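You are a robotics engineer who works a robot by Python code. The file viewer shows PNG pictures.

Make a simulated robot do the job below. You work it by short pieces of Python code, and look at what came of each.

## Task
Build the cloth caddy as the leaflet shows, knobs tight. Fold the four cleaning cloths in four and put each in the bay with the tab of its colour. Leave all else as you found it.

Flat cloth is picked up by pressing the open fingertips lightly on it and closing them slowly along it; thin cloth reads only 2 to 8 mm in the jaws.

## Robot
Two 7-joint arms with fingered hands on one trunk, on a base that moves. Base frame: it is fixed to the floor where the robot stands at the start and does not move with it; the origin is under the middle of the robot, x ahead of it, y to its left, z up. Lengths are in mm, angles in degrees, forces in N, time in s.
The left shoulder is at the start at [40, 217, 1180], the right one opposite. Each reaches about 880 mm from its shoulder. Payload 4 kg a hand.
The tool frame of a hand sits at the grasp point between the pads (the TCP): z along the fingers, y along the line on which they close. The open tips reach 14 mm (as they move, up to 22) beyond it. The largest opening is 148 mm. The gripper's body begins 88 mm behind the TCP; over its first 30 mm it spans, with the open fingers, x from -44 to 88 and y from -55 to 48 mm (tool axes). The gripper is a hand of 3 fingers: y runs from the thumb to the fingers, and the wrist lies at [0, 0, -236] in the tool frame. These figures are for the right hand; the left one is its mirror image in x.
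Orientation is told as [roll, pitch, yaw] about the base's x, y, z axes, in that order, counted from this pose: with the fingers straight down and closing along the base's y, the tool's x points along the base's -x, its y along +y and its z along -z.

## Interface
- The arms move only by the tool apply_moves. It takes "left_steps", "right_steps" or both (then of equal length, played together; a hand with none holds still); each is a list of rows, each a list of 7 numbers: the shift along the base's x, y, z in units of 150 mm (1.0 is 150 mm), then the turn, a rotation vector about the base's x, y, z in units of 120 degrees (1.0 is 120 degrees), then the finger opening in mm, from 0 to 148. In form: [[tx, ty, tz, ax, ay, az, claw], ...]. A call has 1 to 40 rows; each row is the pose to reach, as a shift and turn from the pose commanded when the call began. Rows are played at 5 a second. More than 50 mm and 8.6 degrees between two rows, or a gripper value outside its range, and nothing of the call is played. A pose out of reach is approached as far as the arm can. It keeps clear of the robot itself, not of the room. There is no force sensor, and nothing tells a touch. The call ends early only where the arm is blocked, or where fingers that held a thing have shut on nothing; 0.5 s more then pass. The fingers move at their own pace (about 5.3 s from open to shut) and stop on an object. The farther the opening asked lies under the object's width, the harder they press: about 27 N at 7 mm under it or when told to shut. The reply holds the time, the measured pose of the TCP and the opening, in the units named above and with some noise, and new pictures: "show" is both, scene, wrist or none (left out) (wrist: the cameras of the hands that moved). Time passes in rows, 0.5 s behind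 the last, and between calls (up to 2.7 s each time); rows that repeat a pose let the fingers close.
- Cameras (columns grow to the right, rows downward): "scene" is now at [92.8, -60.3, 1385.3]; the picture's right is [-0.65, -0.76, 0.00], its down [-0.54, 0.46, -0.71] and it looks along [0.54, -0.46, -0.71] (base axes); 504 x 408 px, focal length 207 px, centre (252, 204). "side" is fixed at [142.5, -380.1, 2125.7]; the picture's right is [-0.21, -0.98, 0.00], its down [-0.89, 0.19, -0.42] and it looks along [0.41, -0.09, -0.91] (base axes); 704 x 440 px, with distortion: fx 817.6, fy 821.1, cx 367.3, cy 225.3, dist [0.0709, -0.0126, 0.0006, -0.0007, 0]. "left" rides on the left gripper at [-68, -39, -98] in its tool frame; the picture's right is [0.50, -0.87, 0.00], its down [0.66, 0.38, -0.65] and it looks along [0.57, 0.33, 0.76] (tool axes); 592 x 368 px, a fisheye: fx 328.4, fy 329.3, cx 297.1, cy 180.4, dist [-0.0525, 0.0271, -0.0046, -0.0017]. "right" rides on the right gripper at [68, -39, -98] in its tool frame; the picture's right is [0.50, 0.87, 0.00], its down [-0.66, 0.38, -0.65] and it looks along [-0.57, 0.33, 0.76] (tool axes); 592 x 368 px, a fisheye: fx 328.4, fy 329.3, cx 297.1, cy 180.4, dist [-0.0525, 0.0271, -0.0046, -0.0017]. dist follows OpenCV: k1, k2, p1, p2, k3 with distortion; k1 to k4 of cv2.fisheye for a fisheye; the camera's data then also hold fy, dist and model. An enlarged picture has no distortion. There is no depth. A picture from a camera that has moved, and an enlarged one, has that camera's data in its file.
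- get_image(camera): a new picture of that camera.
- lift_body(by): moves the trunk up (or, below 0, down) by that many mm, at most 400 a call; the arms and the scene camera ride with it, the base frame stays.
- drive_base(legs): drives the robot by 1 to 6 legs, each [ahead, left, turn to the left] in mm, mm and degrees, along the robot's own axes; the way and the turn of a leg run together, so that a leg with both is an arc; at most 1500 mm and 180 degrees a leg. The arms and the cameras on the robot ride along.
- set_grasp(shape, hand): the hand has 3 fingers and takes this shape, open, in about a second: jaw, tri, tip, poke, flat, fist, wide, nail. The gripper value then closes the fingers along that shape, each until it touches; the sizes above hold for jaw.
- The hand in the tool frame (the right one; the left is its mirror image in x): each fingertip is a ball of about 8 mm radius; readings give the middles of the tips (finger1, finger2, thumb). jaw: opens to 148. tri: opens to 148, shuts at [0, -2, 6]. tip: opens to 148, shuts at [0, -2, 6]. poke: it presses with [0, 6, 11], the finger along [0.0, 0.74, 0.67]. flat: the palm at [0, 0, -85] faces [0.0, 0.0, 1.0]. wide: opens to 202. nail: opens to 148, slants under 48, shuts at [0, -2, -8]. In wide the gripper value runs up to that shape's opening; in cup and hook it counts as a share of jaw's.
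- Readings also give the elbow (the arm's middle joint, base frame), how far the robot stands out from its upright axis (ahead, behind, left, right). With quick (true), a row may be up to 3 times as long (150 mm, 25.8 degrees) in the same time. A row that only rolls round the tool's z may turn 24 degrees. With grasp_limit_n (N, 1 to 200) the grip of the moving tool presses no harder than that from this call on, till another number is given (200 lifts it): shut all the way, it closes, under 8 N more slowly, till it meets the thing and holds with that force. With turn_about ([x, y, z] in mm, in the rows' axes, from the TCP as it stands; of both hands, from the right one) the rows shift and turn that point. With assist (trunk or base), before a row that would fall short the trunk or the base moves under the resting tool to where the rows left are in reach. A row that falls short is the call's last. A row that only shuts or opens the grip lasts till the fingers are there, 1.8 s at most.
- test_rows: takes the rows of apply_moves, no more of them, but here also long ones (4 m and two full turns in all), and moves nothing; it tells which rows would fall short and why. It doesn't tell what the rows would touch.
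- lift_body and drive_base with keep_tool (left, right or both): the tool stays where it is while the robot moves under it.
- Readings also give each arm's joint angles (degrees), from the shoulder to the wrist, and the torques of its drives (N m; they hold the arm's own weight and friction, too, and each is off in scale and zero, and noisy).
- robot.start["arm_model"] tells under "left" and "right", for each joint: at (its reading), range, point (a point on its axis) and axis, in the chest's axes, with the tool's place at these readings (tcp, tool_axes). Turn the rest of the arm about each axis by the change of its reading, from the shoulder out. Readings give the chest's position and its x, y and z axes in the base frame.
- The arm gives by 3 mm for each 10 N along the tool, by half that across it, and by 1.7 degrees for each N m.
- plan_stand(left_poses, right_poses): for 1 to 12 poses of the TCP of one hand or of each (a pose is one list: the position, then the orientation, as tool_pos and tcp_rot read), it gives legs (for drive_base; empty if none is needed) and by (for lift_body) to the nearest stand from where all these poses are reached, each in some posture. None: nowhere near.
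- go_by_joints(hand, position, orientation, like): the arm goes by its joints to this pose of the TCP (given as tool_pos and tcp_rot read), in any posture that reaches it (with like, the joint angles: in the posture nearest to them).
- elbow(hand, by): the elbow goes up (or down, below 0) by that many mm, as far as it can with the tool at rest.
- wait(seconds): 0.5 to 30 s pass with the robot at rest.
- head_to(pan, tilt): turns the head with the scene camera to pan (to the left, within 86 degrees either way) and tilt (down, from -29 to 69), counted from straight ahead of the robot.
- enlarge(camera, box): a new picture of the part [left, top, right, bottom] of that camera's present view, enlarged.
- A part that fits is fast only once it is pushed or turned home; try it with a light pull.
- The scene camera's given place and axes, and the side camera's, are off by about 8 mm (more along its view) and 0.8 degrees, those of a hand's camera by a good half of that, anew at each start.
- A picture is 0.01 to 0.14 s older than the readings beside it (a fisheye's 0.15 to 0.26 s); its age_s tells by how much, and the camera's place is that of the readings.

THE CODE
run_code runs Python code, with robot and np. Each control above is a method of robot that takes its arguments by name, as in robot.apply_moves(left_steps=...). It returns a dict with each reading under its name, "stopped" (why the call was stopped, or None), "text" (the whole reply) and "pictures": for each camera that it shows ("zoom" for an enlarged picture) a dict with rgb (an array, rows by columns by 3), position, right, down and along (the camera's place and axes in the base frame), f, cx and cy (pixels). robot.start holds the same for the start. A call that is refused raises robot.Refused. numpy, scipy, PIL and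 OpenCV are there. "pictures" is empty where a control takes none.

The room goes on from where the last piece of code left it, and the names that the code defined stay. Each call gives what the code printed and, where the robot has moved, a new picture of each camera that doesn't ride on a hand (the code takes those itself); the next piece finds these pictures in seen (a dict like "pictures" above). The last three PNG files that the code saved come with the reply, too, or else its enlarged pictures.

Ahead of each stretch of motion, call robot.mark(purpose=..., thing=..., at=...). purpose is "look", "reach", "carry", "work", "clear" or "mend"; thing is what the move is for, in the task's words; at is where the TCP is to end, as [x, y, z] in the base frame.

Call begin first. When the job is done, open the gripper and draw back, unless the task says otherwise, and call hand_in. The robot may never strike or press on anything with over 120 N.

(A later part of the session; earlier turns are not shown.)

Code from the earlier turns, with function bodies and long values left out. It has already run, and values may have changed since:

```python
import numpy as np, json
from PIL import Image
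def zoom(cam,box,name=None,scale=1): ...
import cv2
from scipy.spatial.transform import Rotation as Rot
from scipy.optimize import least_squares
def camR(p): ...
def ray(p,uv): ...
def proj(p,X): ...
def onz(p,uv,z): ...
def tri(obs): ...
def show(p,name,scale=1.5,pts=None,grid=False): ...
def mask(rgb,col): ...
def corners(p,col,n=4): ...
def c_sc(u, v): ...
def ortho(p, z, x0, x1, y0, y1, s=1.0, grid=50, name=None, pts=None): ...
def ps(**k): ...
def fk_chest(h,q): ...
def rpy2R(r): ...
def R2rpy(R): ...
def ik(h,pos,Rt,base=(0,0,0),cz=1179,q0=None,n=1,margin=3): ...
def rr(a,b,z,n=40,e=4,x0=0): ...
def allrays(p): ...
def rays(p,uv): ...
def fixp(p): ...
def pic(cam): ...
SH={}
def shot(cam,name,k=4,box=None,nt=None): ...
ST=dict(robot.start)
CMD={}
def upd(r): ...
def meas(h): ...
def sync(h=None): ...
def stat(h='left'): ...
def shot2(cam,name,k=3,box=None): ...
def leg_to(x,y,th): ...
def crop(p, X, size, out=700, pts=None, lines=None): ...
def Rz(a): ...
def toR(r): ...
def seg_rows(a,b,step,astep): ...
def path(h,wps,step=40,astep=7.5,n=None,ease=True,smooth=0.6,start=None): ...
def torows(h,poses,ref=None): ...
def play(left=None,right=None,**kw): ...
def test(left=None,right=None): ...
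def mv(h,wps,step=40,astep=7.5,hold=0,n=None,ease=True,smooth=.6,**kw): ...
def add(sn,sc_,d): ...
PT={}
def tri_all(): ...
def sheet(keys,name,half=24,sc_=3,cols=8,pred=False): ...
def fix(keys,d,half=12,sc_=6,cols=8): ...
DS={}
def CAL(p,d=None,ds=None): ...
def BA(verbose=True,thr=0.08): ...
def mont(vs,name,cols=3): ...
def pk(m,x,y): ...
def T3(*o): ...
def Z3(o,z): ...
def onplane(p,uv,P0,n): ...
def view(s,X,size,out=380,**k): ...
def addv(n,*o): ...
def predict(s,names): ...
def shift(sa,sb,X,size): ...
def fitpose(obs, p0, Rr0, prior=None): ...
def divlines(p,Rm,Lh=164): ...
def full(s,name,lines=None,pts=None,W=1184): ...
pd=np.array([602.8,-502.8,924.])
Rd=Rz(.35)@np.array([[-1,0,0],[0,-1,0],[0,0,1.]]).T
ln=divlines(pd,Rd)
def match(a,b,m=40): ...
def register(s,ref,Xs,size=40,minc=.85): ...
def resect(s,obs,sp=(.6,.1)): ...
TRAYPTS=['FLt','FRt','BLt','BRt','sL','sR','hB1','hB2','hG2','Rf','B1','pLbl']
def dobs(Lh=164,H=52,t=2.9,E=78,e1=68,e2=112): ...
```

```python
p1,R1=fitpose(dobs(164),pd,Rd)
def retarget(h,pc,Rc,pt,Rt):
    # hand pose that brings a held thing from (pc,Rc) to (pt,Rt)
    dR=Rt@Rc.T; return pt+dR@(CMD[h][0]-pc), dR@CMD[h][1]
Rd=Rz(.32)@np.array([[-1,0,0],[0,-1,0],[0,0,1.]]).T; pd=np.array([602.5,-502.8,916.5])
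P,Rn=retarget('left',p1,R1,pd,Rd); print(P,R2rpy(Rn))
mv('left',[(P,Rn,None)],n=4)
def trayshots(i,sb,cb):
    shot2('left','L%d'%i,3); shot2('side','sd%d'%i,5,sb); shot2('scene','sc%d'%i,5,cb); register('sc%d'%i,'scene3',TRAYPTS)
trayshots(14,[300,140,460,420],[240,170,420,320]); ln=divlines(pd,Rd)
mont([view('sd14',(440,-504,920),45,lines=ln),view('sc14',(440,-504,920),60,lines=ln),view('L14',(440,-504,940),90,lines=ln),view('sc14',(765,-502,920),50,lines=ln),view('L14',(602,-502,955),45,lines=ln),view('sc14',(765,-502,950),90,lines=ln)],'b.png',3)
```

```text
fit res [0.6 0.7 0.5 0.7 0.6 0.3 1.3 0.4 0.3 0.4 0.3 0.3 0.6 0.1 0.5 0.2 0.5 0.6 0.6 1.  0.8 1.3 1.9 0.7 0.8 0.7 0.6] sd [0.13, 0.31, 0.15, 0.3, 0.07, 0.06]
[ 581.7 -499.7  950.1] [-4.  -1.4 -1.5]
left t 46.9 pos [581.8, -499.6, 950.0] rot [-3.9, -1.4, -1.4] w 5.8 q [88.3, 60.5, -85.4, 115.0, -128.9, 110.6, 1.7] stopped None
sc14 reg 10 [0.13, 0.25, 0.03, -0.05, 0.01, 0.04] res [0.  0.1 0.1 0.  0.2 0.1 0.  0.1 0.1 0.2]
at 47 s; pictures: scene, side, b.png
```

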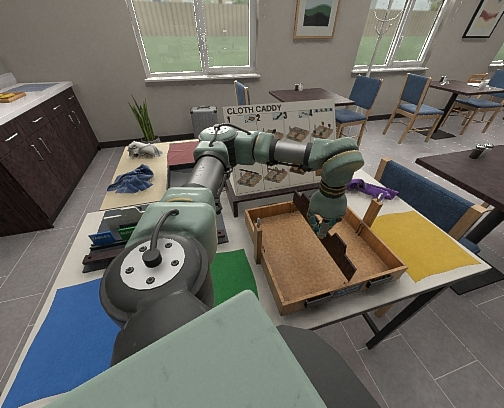

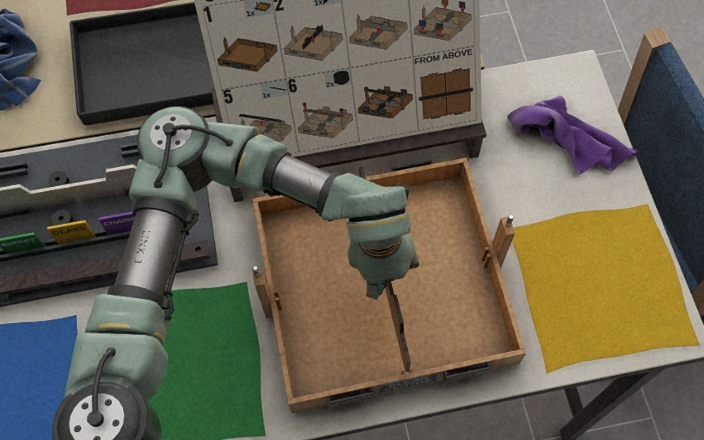

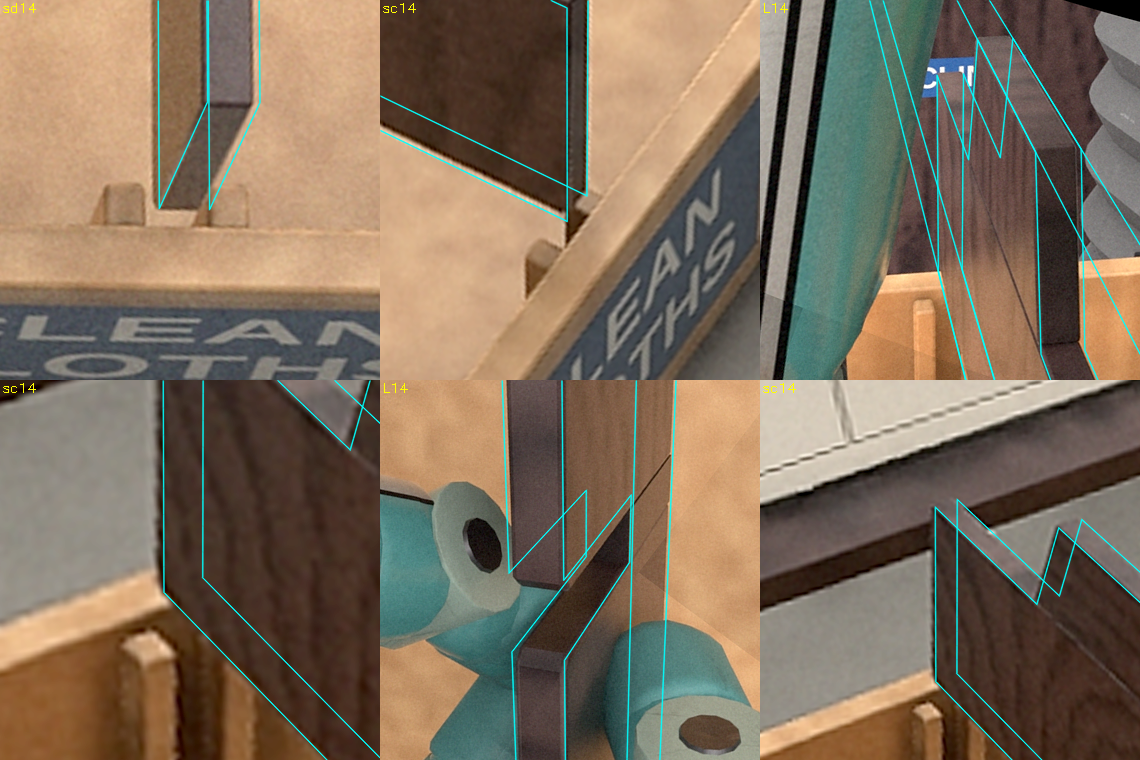

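```python
robot.mark(purpose='work',thing='dark divider into its slots',at=[581.7,-500.5,893])
P=CMD['left'][0].copy()
mv('left',[(P+[0,-.85,-2],None,None,2),(P+[0,-.85,-14],None,None,4)],smooth=0); print(ST['left_joint torques'])
pd=pd+[0,0,-14]; ln=divlines(pd,Rd)
def quick(i,sb,cb):
    shot2('side','sd%d'%i,5,sb); shot2('scene','sc%d'%i,5,cb); register('sc%d'%i,'scene3',TRAYPTS)
quick(15,[360,300,460,400],[240,170,420,320])
mont([view('sd15',(440,-504,920),45,lines=ln),view('sc15',(440,-504,925),80,lines=ln),view('sc15',(765,-502,925),80,lines=ln)],'b.png',3)
```

```text
left t 48.6 pos [581.9, -500.4, 936.0] rot [-3.9, -1.4, -1.3] w 5.8 q [86.4, 60.4, -85.6, 114.9, -129.7, 108.8, 2.6] stopped None
[13.16, 1.1, 6.48, 0.58, -0.28, -0.13, 0.02]
sc15 reg 10 [0.16, 0.08, -0.04, -0.04, 0.01, 0.04] res [0.1 0.1 0.1 0.1 0.2 0.  0.  0.  0.1 0.2]
at 49 s; pictures: scene, side, b.png
```

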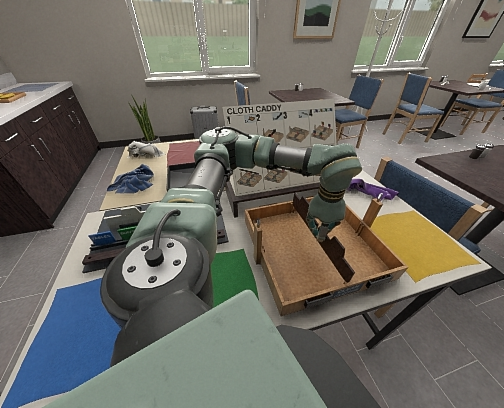

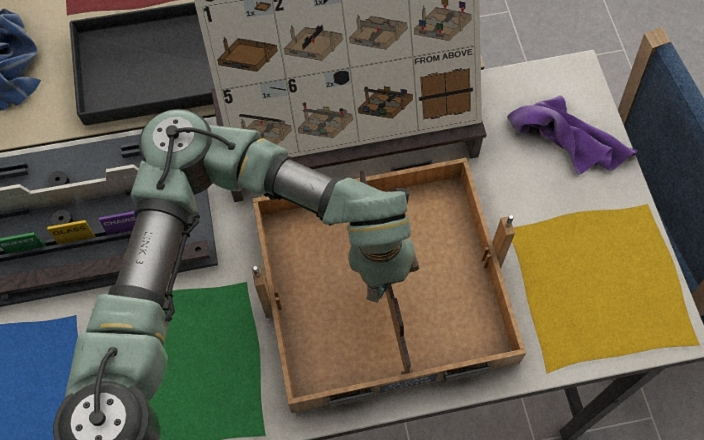

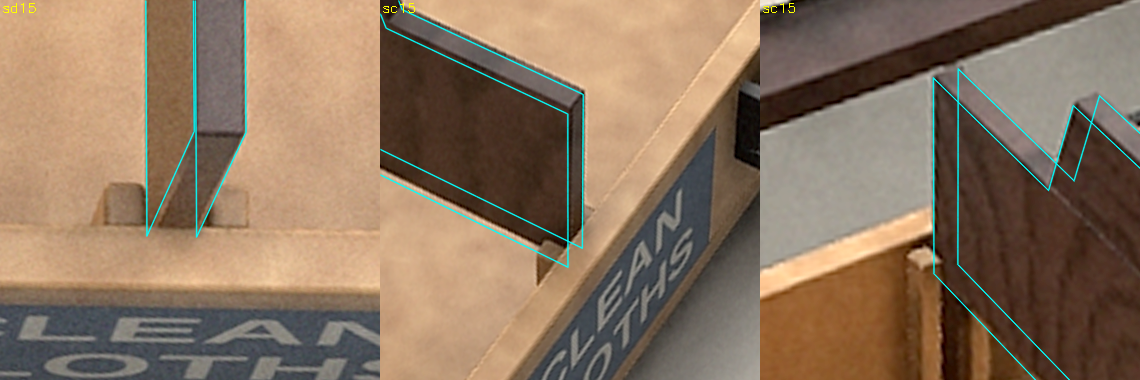

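```python
def dev(h='left'):
    p,Rm=meas(h); d=p-CMD[h][0]; a=Rot.from_matrix(Rm@CMD[h][1].T).as_rotvec(degrees=True); print('dev',d.round(1),a.round(1),'tq',ST[h+'_joint torques']); return d
P=CMD['left'][0].copy()
mv('left',[(P+[0,0,-36],None,None,8)]); dev()
mv('left',[(P+[0,0,-45],None,None,3)]); dev()
pd=np.array([602.5,-502.8,859.5]); ln=divlines(pd,Rd)
quick(16,[360,300,460,400],[240,170,420,320]); shot2('left','L16',3)
mont([view('sd16',(440,-504,915),45,lines=ln),view('sc16',(440,-504,905),80,lines=ln),view('sc16',(765,-502,895),80,lines=ln),view('L16',(440,-504,895),90,lines=ln),view('L16',(602,-502,890),55,lines=ln),view('sc16',(560,-502,880),120,lines=ln)],'b.png',3)
```

```text
left t 50.5 pos [582.4, -500.6, 899.5] rot [-3.9, -1.4, -1.4] w 5.8 q [81.5, 60.2, -86.2, 114.4, -131.6, 104.0, 4.7] stopped None
dev [ 0.7 -0.1 -0.6] [ 0.1 -0.   0.1] tq [12.82, 2.21, 6.64, 0.59, -0.21, -0.16, -0.03]
left t 51.6 pos [582.3, -500.2, 892.8] rot [-3.9, -1.4, -1.4] w 5.8 q [80.5, 60.2, -86.3, 114.2, -132.0, 103.2, 5.1] stopped None
dev [0.6 0.3 1.7] [ 0.1 -0.   0.1] tq [11.27, 2.03, 6.45, 0.61, -0.22, -0.17, 0.06]
sc16 reg 10 [0.26, 0.17, -0.13, -0.06, 0.02, 0.03] res [0.1 0.1 0.  0.2 0.  0.  0.1 0.1 0.2 0.2]
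at 52 s; pictures: scene, side, b.png
```

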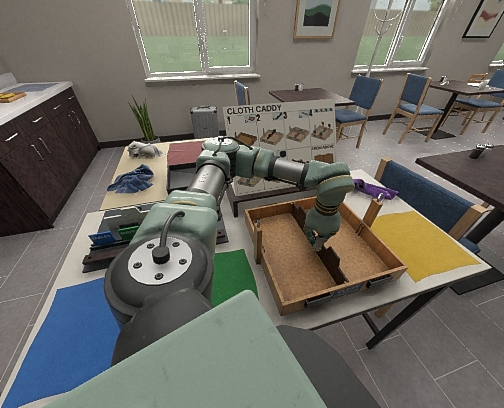

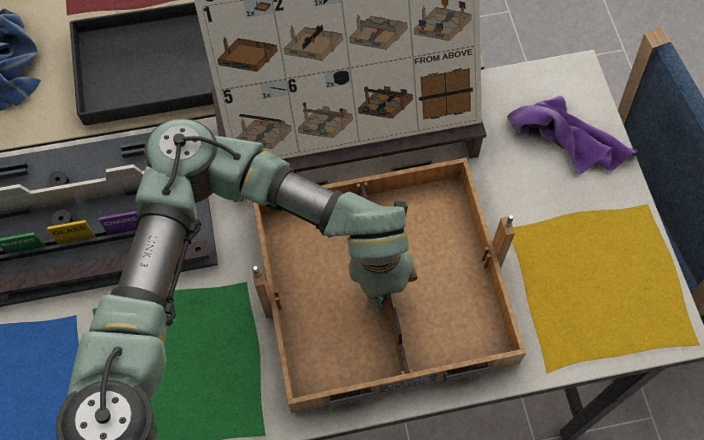

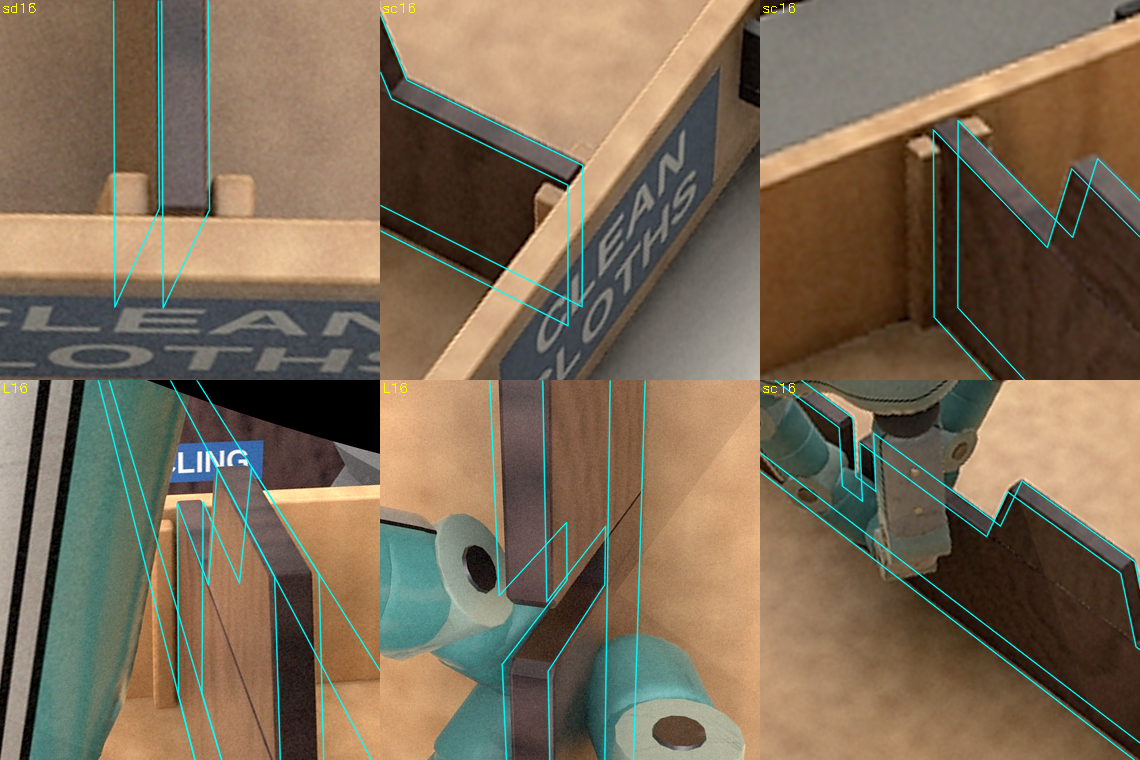

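```python
P=CMD['left'][0].copy()
mv('left',[(P+[0,0,-4],None,None,2)],grasp_limit_n=200); dev()
mv('left',[(P+[0,0,-9],None,None,2)]); dev(); print(ST['left_fingertips'])
quick(17,[360,300,460,400],[240,170,420,320])
for X in [(765,-502,912),(690,-502,938),(445,-503,912),(512,-503,938)]:
    a=view('sc16',X,30,140); b=view('sc17',X,30,140); d,c=match(a['raw'],b['raw']); print(X,(d*30/140).round(2).tolist(),round(c,2))
mont([view('sd17',(440,-504,915),45,lines=ln),view('sc17',(440,-504,905),80,lines=ln),view('sc17',(765,-502,895),80,lines=ln)],'b.png',3)
```

```text
left t 52.6 pos [582.2, -500.6, 891.9] rot [-4.0, -1.4, -1.3] w 6.5 q [80.3, 60.1, -86.3, 114.0, -132.1, 103.0, 5.1] stopped None
dev [ 0.5 -0.1  4.8] [-0.  -0.   0.1] tq [8.11, 1.48, 3.69, -0.05, -0.2, -0.44, -0.03]
left t 53.7 pos [582.1, -501.1, 891.0] rot [-4.2, -1.5, -1.3] w 7.0 q [80.1, 60.0, -86.2, 113.8, -132.2, 102.7, 5.2] stopped None
dev [ 0.4 -0.6  8.9] [-0.2 -0.1  0.1] tq [6.44, -0.25, 2.05, -0.79, -0.11, -0.73, -0.07]
[[-4.2, 6.9, 5.1], [6.2, 6.7, 4.3], [0.3, -9.0, 4.6]]
sc17 reg 10 [0.23, -0.03, -0.13, -0.04, 0.0, 0.03] res [0.  0.1 0.1 0.3 0.  0.1 0.2 0.  0.3 0. ]
(765, -502, 912) [-0.05999999865889549, -0.05999999865889549] 0.99
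(690, -502, 938) [-0.27000001072883606, 0.44999998807907104] 0.99
(445, -503, 912) [-0.18000000715255737, 0.1899999976158142] 0.99
(512, -503, 938) [-0.0, 0.6399999856948853] 1.0
at 54 s; pictures: scene, side, b.png
```

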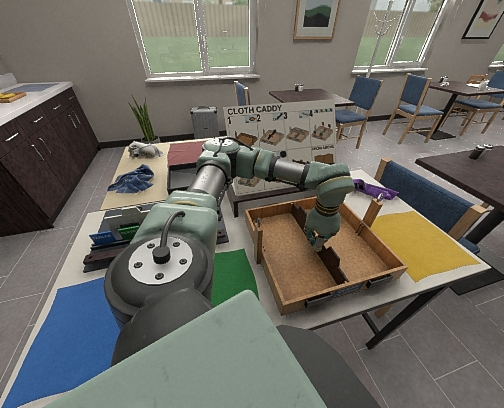

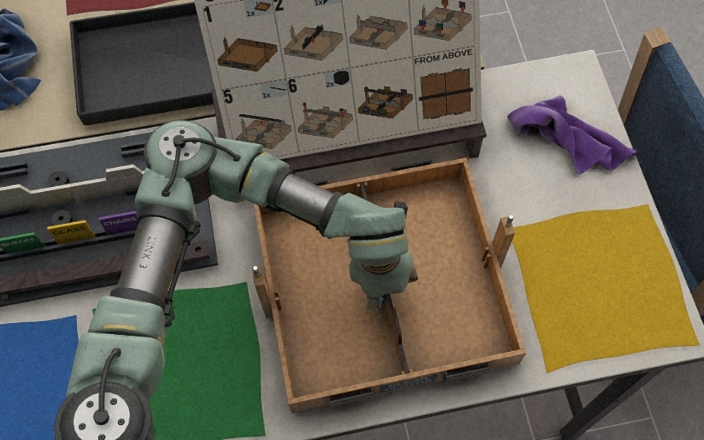

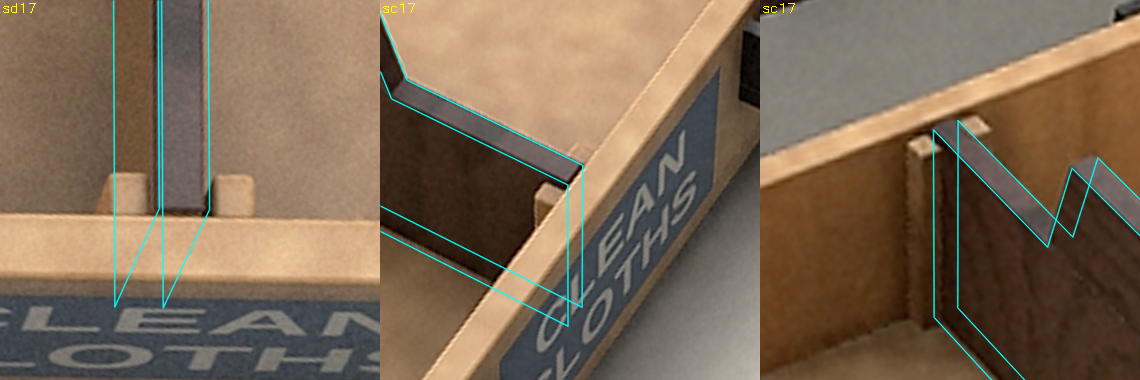

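```python
P=CMD['left'][0].copy()
mv('left',[((P[0],P[1],895.0),None,None,4)]); dev()
quick(18,[360,300,460,400],[240,170,420,320])
for X in [(765,-502,912),(690,-502,938),(512,-503,938)]:
    a=view('sc17',X,30,140); b=view('sc18',X,30,140); d,c=match(a['raw'],b['raw']); print(X,np.round(d*30/140,2),round(c,2))
Image.new('RGB',(8,8)).save('t.png')
```

```text
left t 55.3 pos [581.7, -501.2, 894.2] rot [-3.9, -1.4, -1.4] w 7.0 q [80.7, 60.0, -86.2, 114.3, -132.0, 103.5, 5.1] stopped None
dev [-0.  -0.7 -0.8] [ 0.1 -0.   0.1] tq [12.9, 1.79, 6.54, 1.73, 0.26, 0.21, 0.05]
sc18 reg 10 [0.21, 0.13, -0.16, -0.05, 0.01, 0.04] res [0.1 0.1 0.1 0.2 0.1 0.  0.  0.  0.1 0.2]
(765, -502, 912) [0.2 0. ] 0.98
(690, -502, 938) [ 0.1 -0.5] 0.98
(512, -503, 938) [ 0.1 -0.9] 1.0
at 55 s; pictures: scene, side, t.png
```

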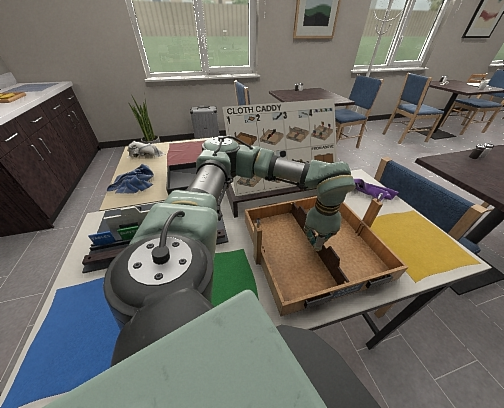

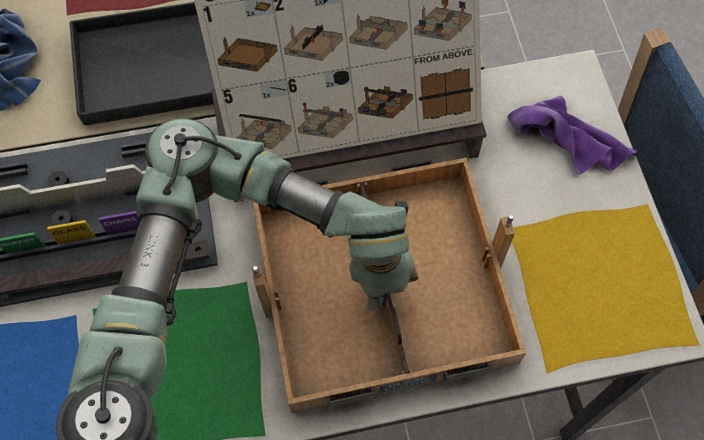

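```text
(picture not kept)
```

```python
P=CMD['left'][0].copy()
mv('left',[(P+[0,0,3],None,None,3)]); dev()
quick(19,[360,300,460,400],[240,170,420,320])
for X in [(765,-502,912),(690,-502,938),(512,-503,938)]:
    a=view('sc16',X,30,140); b=view('sc19',X,30,140); d,c=match(a['raw'],b['raw']); print(X,np.round(d*30/140,2),round(c,2))
Image.new('RGB',(8,8)).save('t.png')
```

```text
left t 56.3 pos [582.0, -501.2, 898.0] rot [-3.9, -1.4, -1.4] w 7.0 q [81.2, 60.1, -86.1, 114.3, -131.8, 103.9, 4.8] stopped None
dev [ 0.3 -0.7  0. ] [ 0.1 -0.   0.1] tq [12.94, 1.77, 6.11, 0.46, 0.14, 0.24, -0.01]
sc19 reg 10 [0.26, 0.22, -0.14, -0.07, 0.02, 0.03] res [0.  0.  0.1 0.2 0.1 0.  0.1 0.1 0.2 0.3]
(765, -502, 912) [ 0.2 -0.2] 0.89
(690, -502, 938) [ 1.1 -0.7] 0.97
(512, -503, 938) [-1.9 -4.3] 1.0
at 56 s; pictures: scene, side, t.png
```

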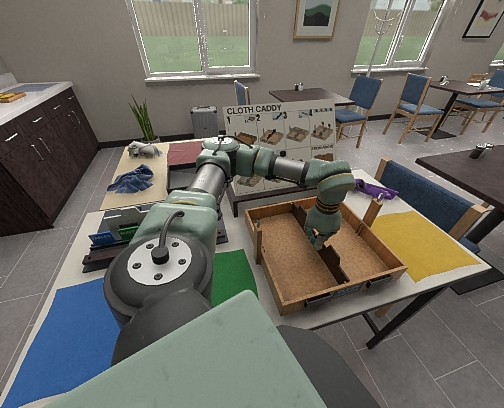

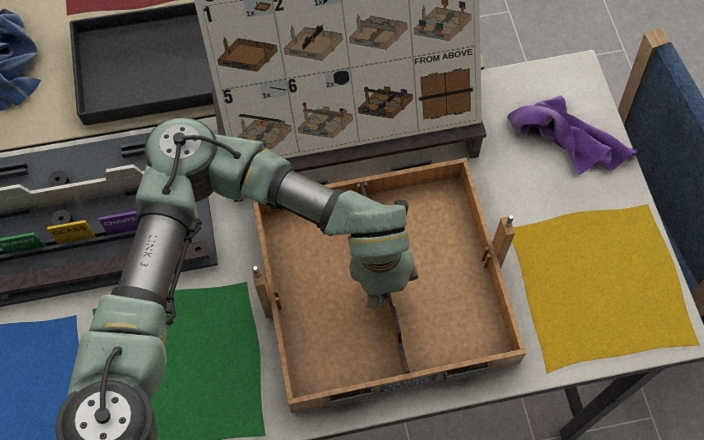

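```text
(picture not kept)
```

```python
P=CMD['left'][0].copy()
mv('left',[((P[0],P[1],884.0),None,None,4)]); dev()
def sweep(sa,sb,x0,x1,y0,y1,zs):
    out=[]
    for z in zs:
        g=[cv2.cvtColor(ortho(CAL(SH[s]),z,x0,x1,y0,y1,2,0),cv2.COLOR_RGB2GRAY).astype(np.float32) for s in (sa,sb)]
        g=[cv2.GaussianBlur(i,(0,0),1.5)-cv2.GaussianBlur(i,(0,0),8) for i in g]; out.append(np.corrcoef(g[0].ravel(),g[1].ravel())[0,1])
    return zs[int(np.argmax(out))],round(max(out),2)
zs=np.arange(854,866,.25)
print(sweep('L4','R0',560,640,-480,-400,zs),sweep('L3','side2',500,580,-560,-460,zs),sweep('L4','side2',620,700,-560,-460,zs))
robot.mark(purpose='clear',thing='dark divider',at=[590,-500,990])
mv('left',[((P[0],P[1],893.0),None,None,9),(None,None,26)],n=2,hold=1)
mv('left',[((584,-500,945),None,30,18),((640,-470,990),25,30),((705,-350,1000),75,30),((740,-180,1005),90,30),((856,20,975),90,30)],step=40)
shot2('left','L20',3); quick(20,[0,110,540,420],[80,170,420,320])
mont([view('sd20',(440,-504,915),45,lines=ln),view('sc20',(440,-504,905),80,lines=ln),view('sc20',(765,-502,895),80,lines=ln)],'b.png',3)
Rw=np.array([[0,-1,0],[1,0,0],[0,0,1.]]).T; pw=np.array([860.2,-27.7,859.3])
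full('L20','a.png',divlines(pw,Rw,174))
```

```text
left t 57.9 pos [581.7, -501.2, 891.3] rot [-4.2, -1.5, -1.4] w 7.0 q [80.1, 60.1, -86.1, 114.0, -132.2, 102.8, 5.2] stopped None
dev [-0.  -0.7  7.3] [-0.2 -0.1  0. ] tq [6.58, 0.97, 1.87, -0.14, 0.08, 0.05, -0.03]
(np.float64(860.75), np.float64(0.96)) (np.float64(860.75), np.float64(0.95)) (np.float64(861.0), np.float64(0.95))
left t 59.2 pos [582.5, -500.4, 892.5] rot [-3.9, -1.4, -1.3] w 26.5 q [80.4, 60.1, -86.1, 114.2, -132.1, 103.3, 5.0] stopped None
left t 65.0 pos [857.0, 20.7, 974.2] rot [0.0, 0.1, 89.9] w 29.2 q [86.7, 130.0, -83.7, 90.2, -125.7, 114.6, -3.1] stopped None
sc20 reg 12 [0.26, -0.02, 0.16, -0.04, 0.03, 0.04] res [0.  0.1 0.1 0.1 0.1 0.2 0.1 0.  0.  0.  0.1 0.1]
at 65 s; pictures: scene, side, b.png, a.png
```

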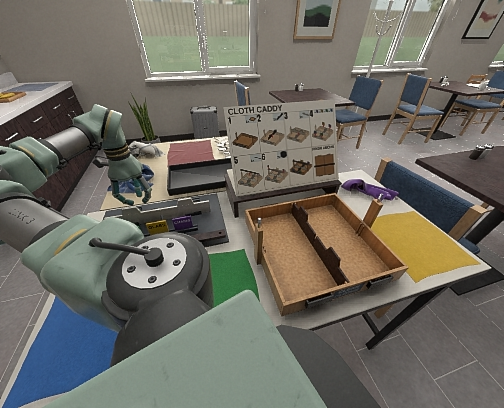

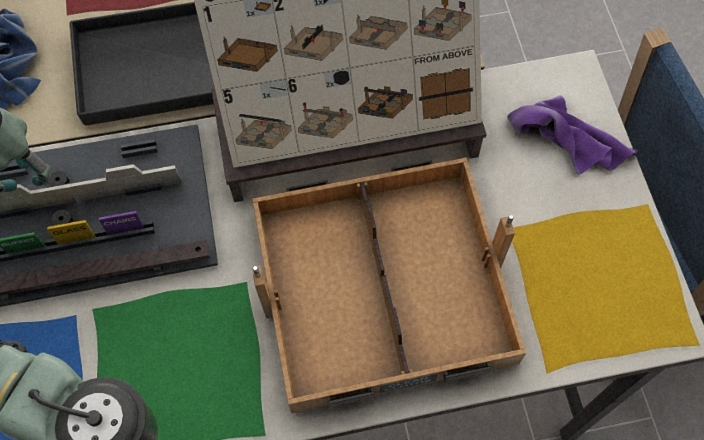

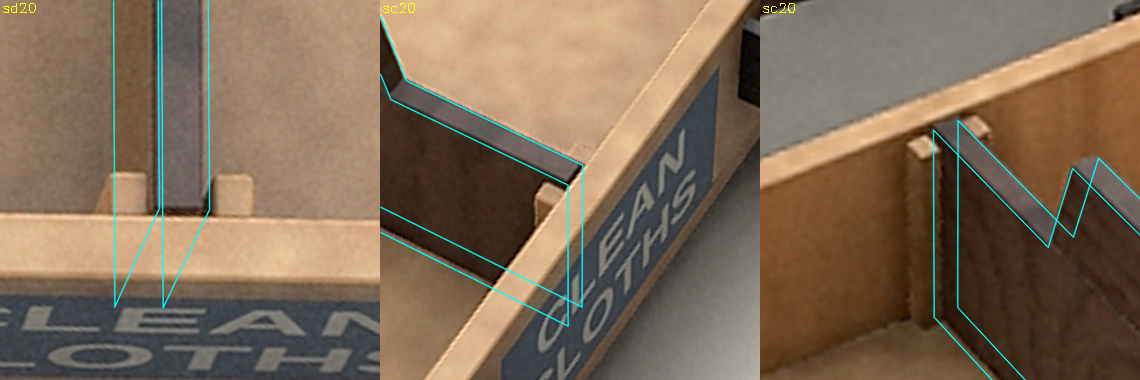

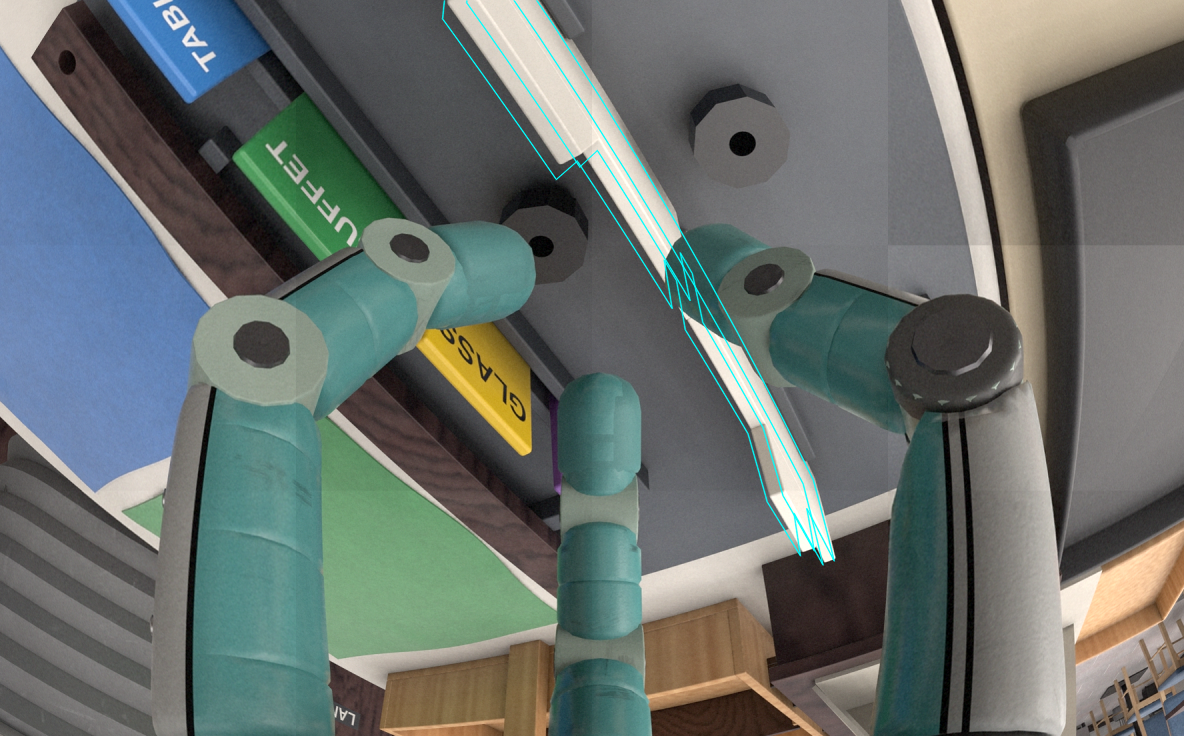

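```python
robot.mark(purpose='reach',thing='white divider',at=[857.3,-8,900])
mv('left',[((857,-6,935),90,28),((857,-8,899.5),90,28)],step=20)
mv('left',[(None,None,0)],n=1,hold=2,grasp_limit_n=18); print(ST['left_fingertips'])
robot.mark(purpose='carry',thing='white divider',at=[599,-483,920])
mv('left',[((857,-8,918),None,None,8),((850,-10,985),None,None,18),((775,-50,1005),None,None,18)]); print(ST['left_fingertips'])
shot2('left','L21',3)
P,Rh=meas('left'); full('L21','a.png',divlines(P+[3.3,-20,-40],Rw,174))
```

```text
left t 67.1 pos [857.9, -8.2, 899.3] rot [-0.1, 0.1, 89.9] w 29.0 q [96.9, 127.8, -97.6, 92.2, -128.1, 106.5, 5.3] stopped None
left t 69.8 pos [857.8, -8.1, 898.8] rot [-0.1, 0.1, 89.9] w 5.2 q [97.0, 127.9, -97.7, 92.2, -128.1, 106.4, 5.4] stopped None
[[-5.7, 5.0, 3.9], [4.6, 5.0, 4.6], [0.4, -11.8, 5.8]]
left t 73.0 pos [775.4, -50.1, 1005.2] rot [-0.1, 0.0, 89.9] w 5.2 q [86.8, 132.2, -76.8, 114.0, -126.0, 122.5, 14.6] stopped None
[[-5.7, 5.0, 3.9], [4.6, 5.0, 4.6], [0.4, -11.8, 5.8]]
at 73 s; pictures: scene, side, a.png
```

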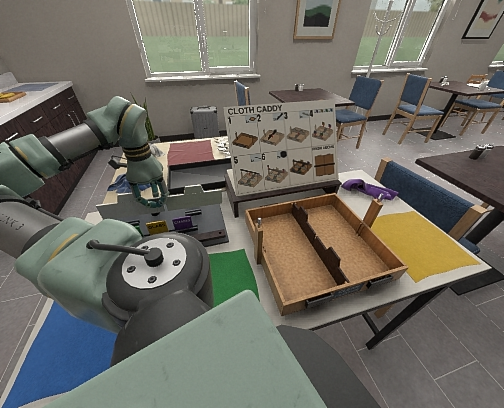

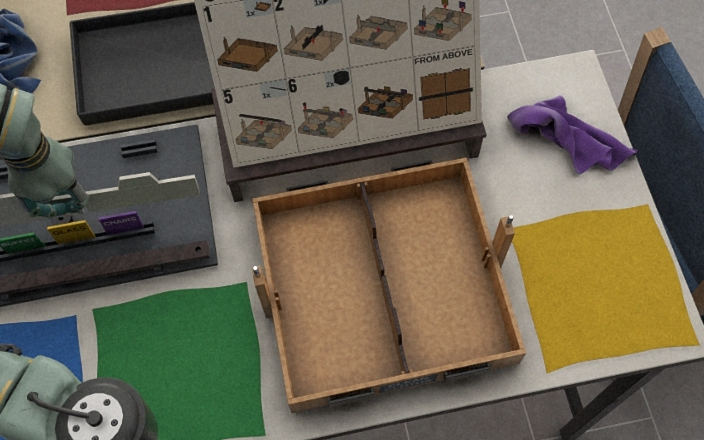

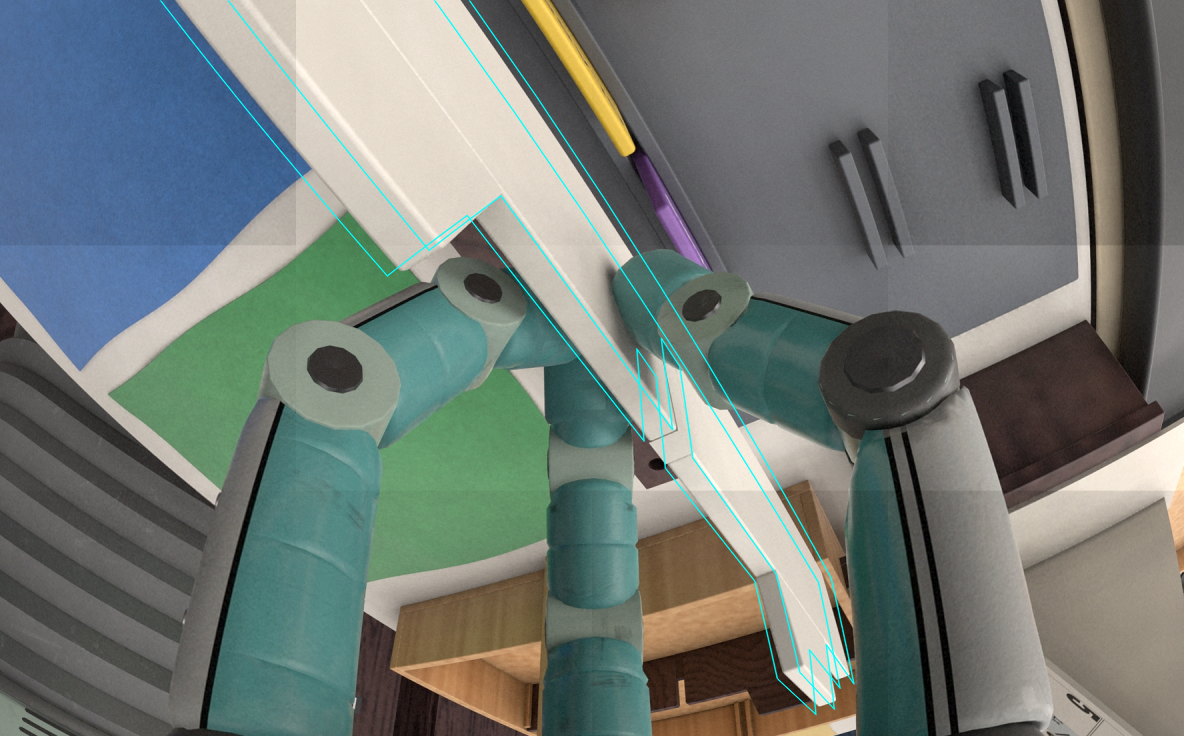

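```python
mv('left',[((715,-130,1005),None,None),((700,-330,1005),None,None),((695,-470,1002),None,None),((660,-482.6,995),None,None,14),((604,-482.6,985),90.3,None,14),((599.3,-482.6,961),90.3,None,12)],step=24); print(ST['left_fingertips'])
trayshots(22,[240,200,530,340],[240,170,420,320])
Rw=Rz(.32)@np.array([[0,-1,0],[1,0,0],[0,0,1.]]).T; pw=np.array([602.5,-502.6,921.]); ln=divlines(pw,Rw,174)
mont([view('sd22',(602,-330,945),70),view('sc22',(602,-330,945),90),view('L22',(602,-500,965),45),view('sd22',(603,-675,945),70),view('sc22',(603,-675,945),90),view('L22',(603,-650,975),70)],'b.png',3)
```

```text
left t 80.2 pos [599.6, -482.4, 960.7] rot [0.0, 0.0, 90.4] w 5.2 q [83.5, 62.0, -77.2, 112.5, -131.5, 120.5, 83.8] stopped None
[[-5.7, 5.0, 3.9], [4.6, 5.0, 4.6], [0.4, -11.8, 5.8]]
sc22 reg 10 [0.17, 0.22, -0.04, -0.05, 0.02, 0.04] res [0.  0.1 0.1 0.1 0.1 0.  0.  0.1 0.2 0.3]
at 80 s; pictures: scene, side, b.png
```

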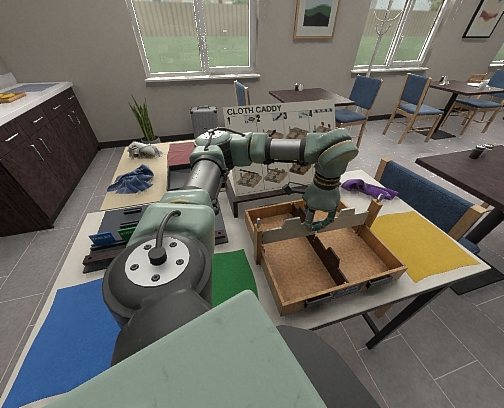

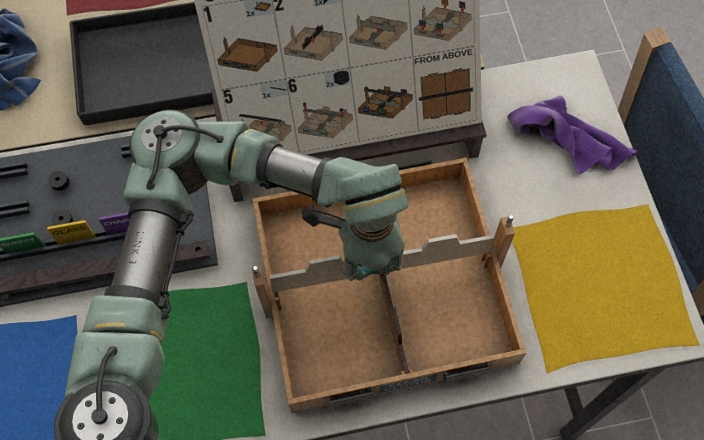

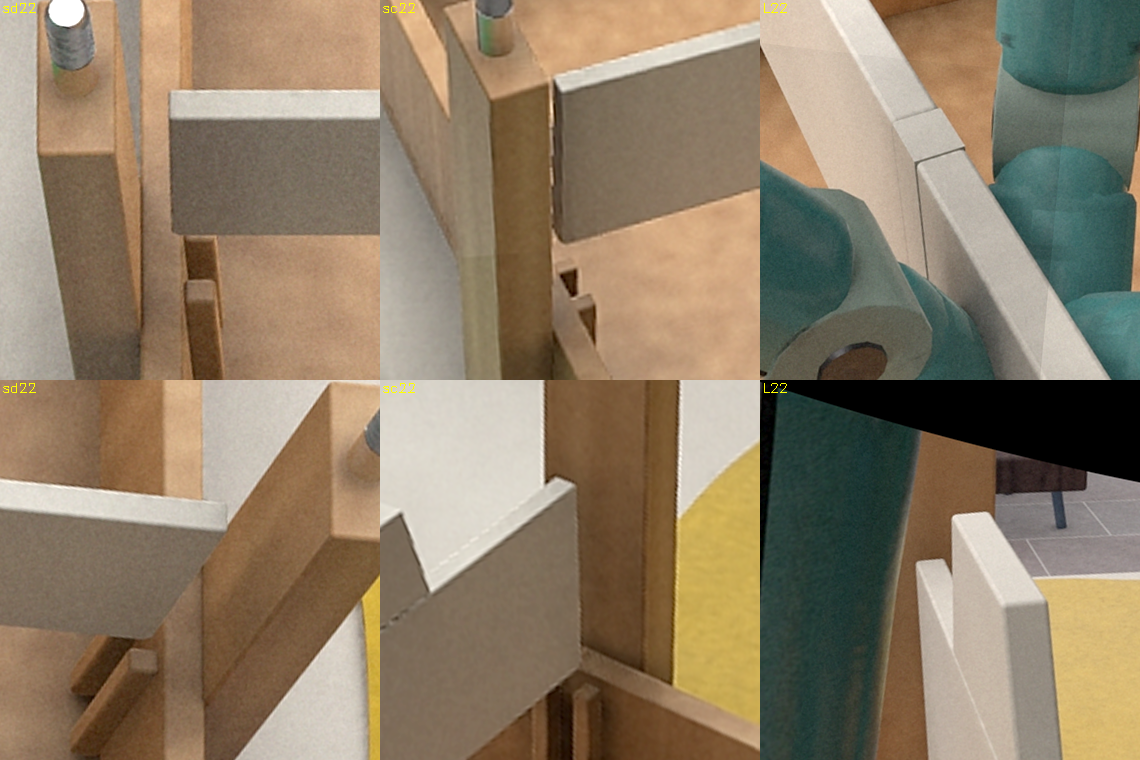

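```python
def wobs(Lh=174,H=52,t=2.8,E=78,e1=68,e2=112,s=3.75):
    return [((-Lh,t,H),('b',170,90)),((-Lh,-t,H),('b',170,119)),((-Lh,-t,0),('b',172,235)),((-Lh,t,H),('b',553,74)),((-Lh,-t,H),('b',562,91)),((-Lh,-t,0),('b',565,243)),
    ((Lh,t,H),('b',226,503)),((Lh,-t,H),('b',226,533)),((Lh,-t,0),('b',151,639)),((Lh,t,H),('b',556,476)),((Lh,-t,H),('b',576,485)),((Lh,-t,0),('b',581,666)),
    ((Lh,t,H),('b',916,562)),((Lh,-t,H),('b',945,559)),((e2,t,E),('b',952,515)),((e2,-t,E),('b',990,512)),((e1,t,E),('b',1001,605)),((e1,-t,E),('b',1047,600)),
    ((s,t,H),('b',894,121)),((s,-t,H),('b',938,108)),((-s,t,H),('b',917,163)),((-s,-t,H),('b',964,147))]
p1,R1=fitpose(wobs(),pw,Rw); print(p1,Rot.from_matrix(R1@Rw.T).as_rotvec(degrees=True).round(2).tolist())
print([ (p1+R1@m).round(1).tolist() for m in [(174,0,0),(-174,0,0),(174,0,52),(-174,0,52)]])
print((PT['Rf']+PT['Rb'])/2,(PT['Lf']+PT['Lb'])/2)
print(T3(('b',172,235),('b',565,243)),T3(('b',151,639),('b',581,666)))
pw=np.array([602.5,-502.6,916.]); Rw=Rz(.28)@np.array([[0,-1,0],[1,0,0],[0,0,1.]]).T
P,Rn=retarget('left',p1,R1,pw,Rw); print(P,R2rpy(Rn))
```

```text
fit res [0.2 0.1 0.5 1.2 1.  2.  0.6 0.3 0.6 1.4 1.1 0.9 0.6 0.9 0.4 0.5 0.5 0.4 0.7 0.6 0.9 0.7] sd [0.31, 0.19, 0.28, 0.12, 0.29, 0.08]
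[ 602.6 -500.2  921.8] [1.63, 2.08, -0.51]
[[602.0, -674.1, 916.8], [603.3, -326.3, 926.7], [603.9, -675.6, 968.7], [605.2, -327.8, 978.7]]
[ 603.4 -674.6  910.7] [ 601.7 -330.6  908.2]
(array([ 597.8, -326.7,  931.6]), [0.5, 0.5]) (array([ 599. , -674.5,  917.9]), [0.1, 0.1])
[ 597.6 -483.9  954.6] [-2.1  1.7 90.7]
at 80 s; pictures: none, as the robot has not moved
```

```python
mv('left',[(P,Rn,None)],n=3)
quick(23,[240,200,530,340],[240,170,420,320]); ln=divlines(pw,Rw,174)
gp=[PT[k] for k in ['Lf','Lb','Rf','Rb']]
mont([view('sd23',(602,-330,915),45,lines=ln,pts=gp),view('sc23',(602,-330,915),50,lines=ln,pts=gp),view('sd23',(602,-502,915),55,lines=ln),view('sd23',(603,-675,915),45,lines=ln,pts=gp),view('sc23',(603,-675,915),50,lines=ln,pts=gp),view('sc23',(602,-502,920),70,lines=ln)],'b.png',3)
```

```text
left t 81.4 pos [597.7, -484.1, 953.9] rot [-2.0, 1.6, 90.9] w 5.2 q [82.5, 61.9, -77.4, 114.7, -134.0, 119.5, 86.9] stopped None
sc23 reg 10 [0.13, 0.19, -0.08, -0.05, 0.01, 0.04] res [0.  0.1 0.1 0.1 0.1 0.  0.1 0.1 0.2 0.3]
at 81 s; pictures: scene, side, b.png
```

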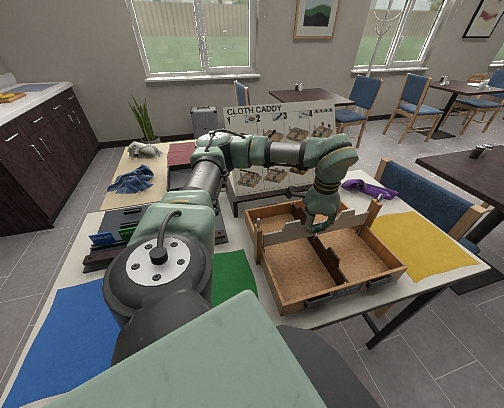

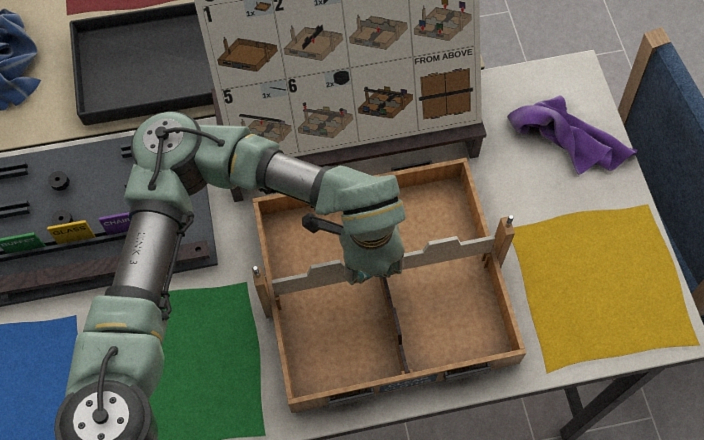

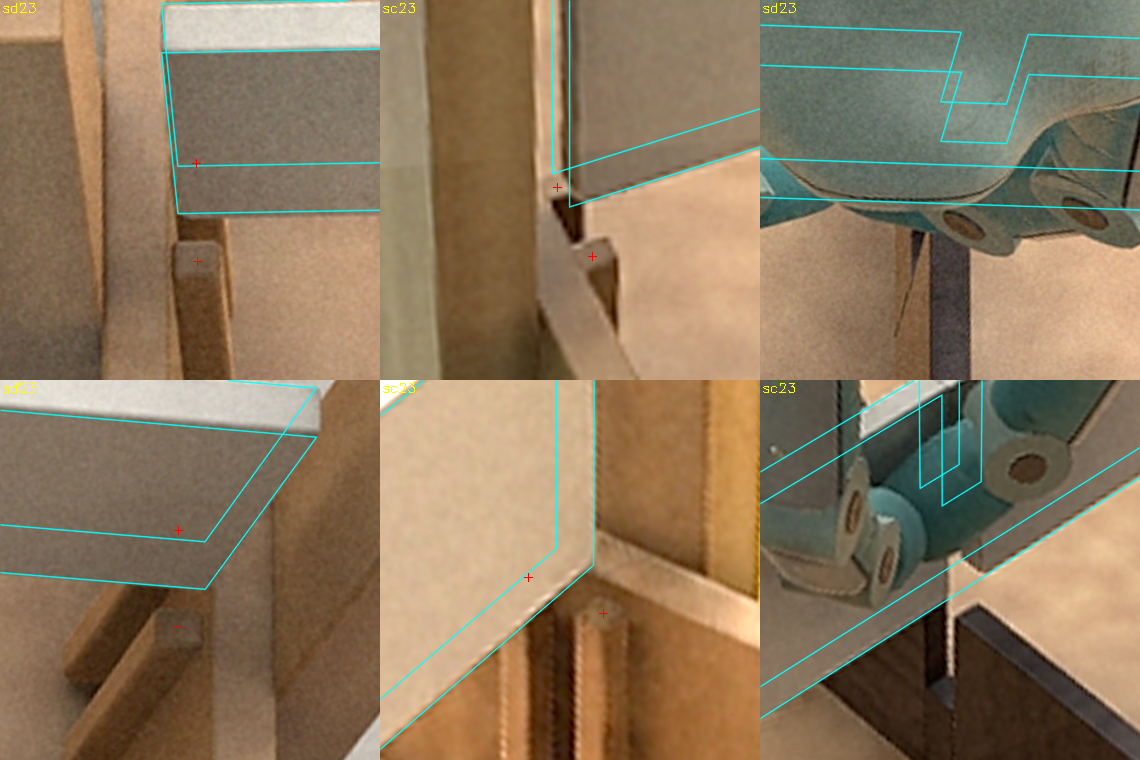

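```python
robot.mark(purpose='work',thing='white divider into its slots',at=[597.6,-483.9,918])
P=CMD['left'][0].copy()
mv('left',[(P+[0,.2,-15],None,None,4)]); dev()
pw=pw+[0,0,-15]; ln=divlines(pw,Rw,174)
quick(24,[240,200,530,340],[240,170,420,320])
mont([view('sd24',(602,-330,920),55,lines=ln),view('sc24',(602,-330,925),80,lines=ln),view('sd24',(602,-502,915),55,lines=ln),view('sd24',(603,-675,920),55,lines=ln),view('sc24',(603,-675,925),80,lines=ln),view('sc24',(602,-502,910),70,lines=ln)],'b.png',3)
```

```text
left t 83.3 pos [598.0, -484.0, 939.1] rot [-2.1, 1.6, 90.9] w 5.5 q [80.4, 62.0, -77.4, 114.8, -134.6, 117.4, 87.9] stopped None
dev [ 0.4 -0.3 -0.5] [ 0.1 -0.   0.2] tq [11.74, 1.92, 5.92, 0.81, 0.0, 0.24, 0.04]
sc24 reg 9 [0.13, 0.04, -0.12, -0.04, 0.01, 0.04] res [0.1 0.1 0.1 0.1 0.2 0.  0.  0.  0.3]
at 83 s; pictures: scene, side, b.png
```

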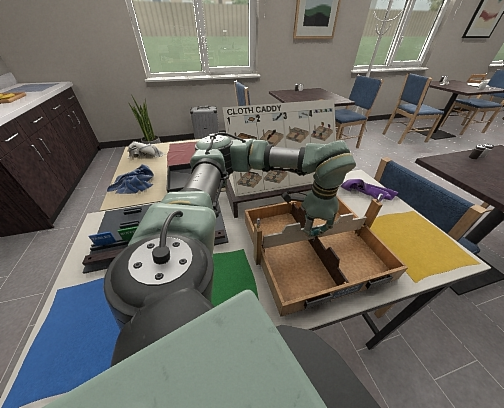

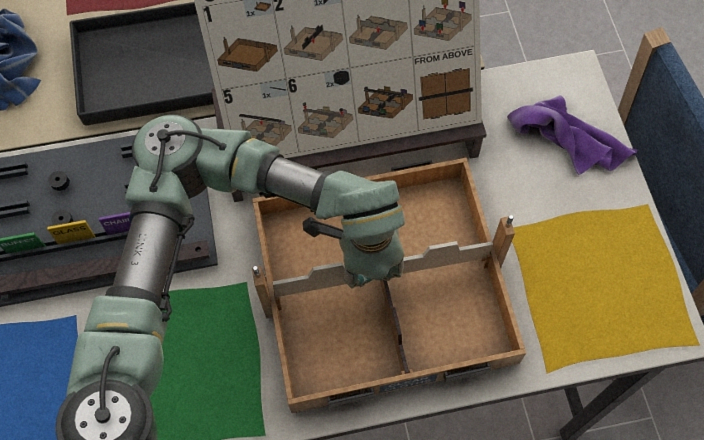

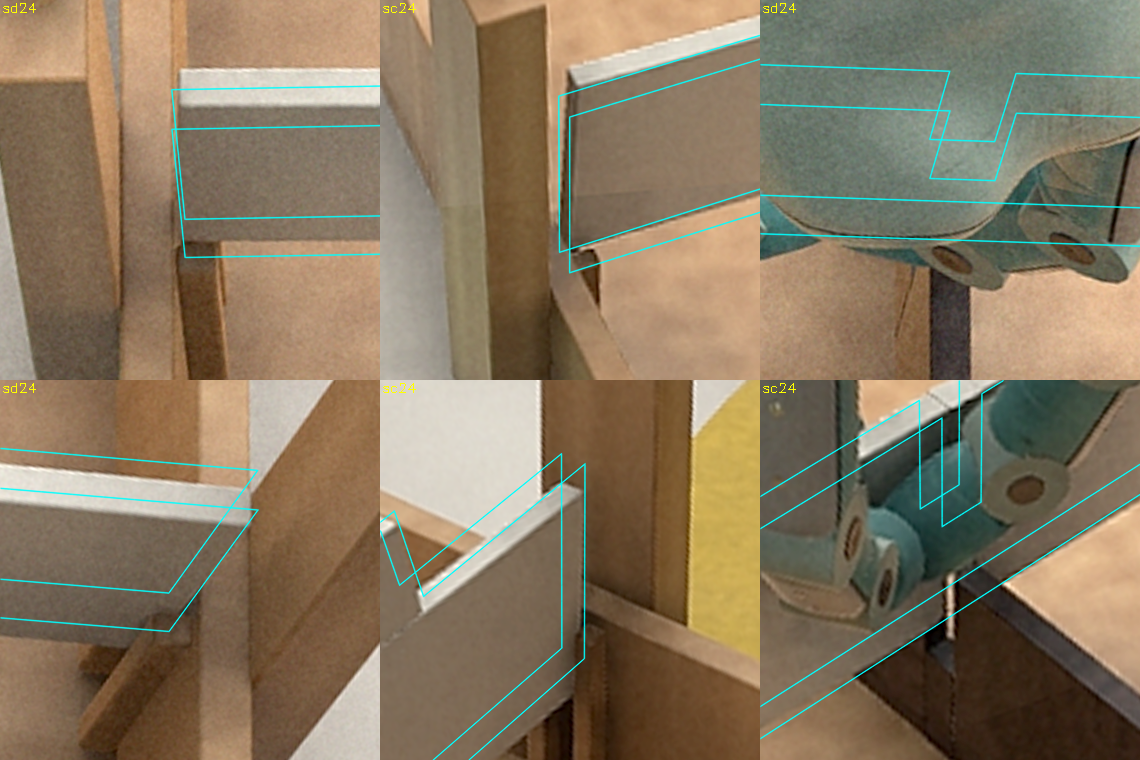

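```python
P=CMD['left'][0].copy()
mv('left',[(P+[1.0,0,0],Rz(-.35)@CMD['left'][1],None)],n=2); dev()
quick(25,[240,200,530,340],[240,170,420,320])
mont([view('sd25',(602,-330,920),55,lines=ln),view('sc25',(602,-330,925),80,lines=ln),view('sc25',(603,-675,925),80,lines=ln)],'b.png',3)
```

```text
left t 84.1 pos [599.3, -483.6, 939.6] rot [-2.0, 1.4, 90.4] w 5.5 q [80.5, 62.1, -77.5, 114.6, -134.4, 117.5, 87.1] stopped None
dev [0.7 0.1 0. ] [0.3 0.1 0. ] tq [12.55, 2.28, 6.44, 0.09, -0.08, 0.0, -0.03]
sc25 reg 10 [-0.02, 0.04, -0.09, -0.04, -0.0, 0.05] res [0.1 0.1 0.2 0.1 0.1 0.  0.  0.  0.2 0.3]
at 84 s; pictures: scene, side, b.png
```

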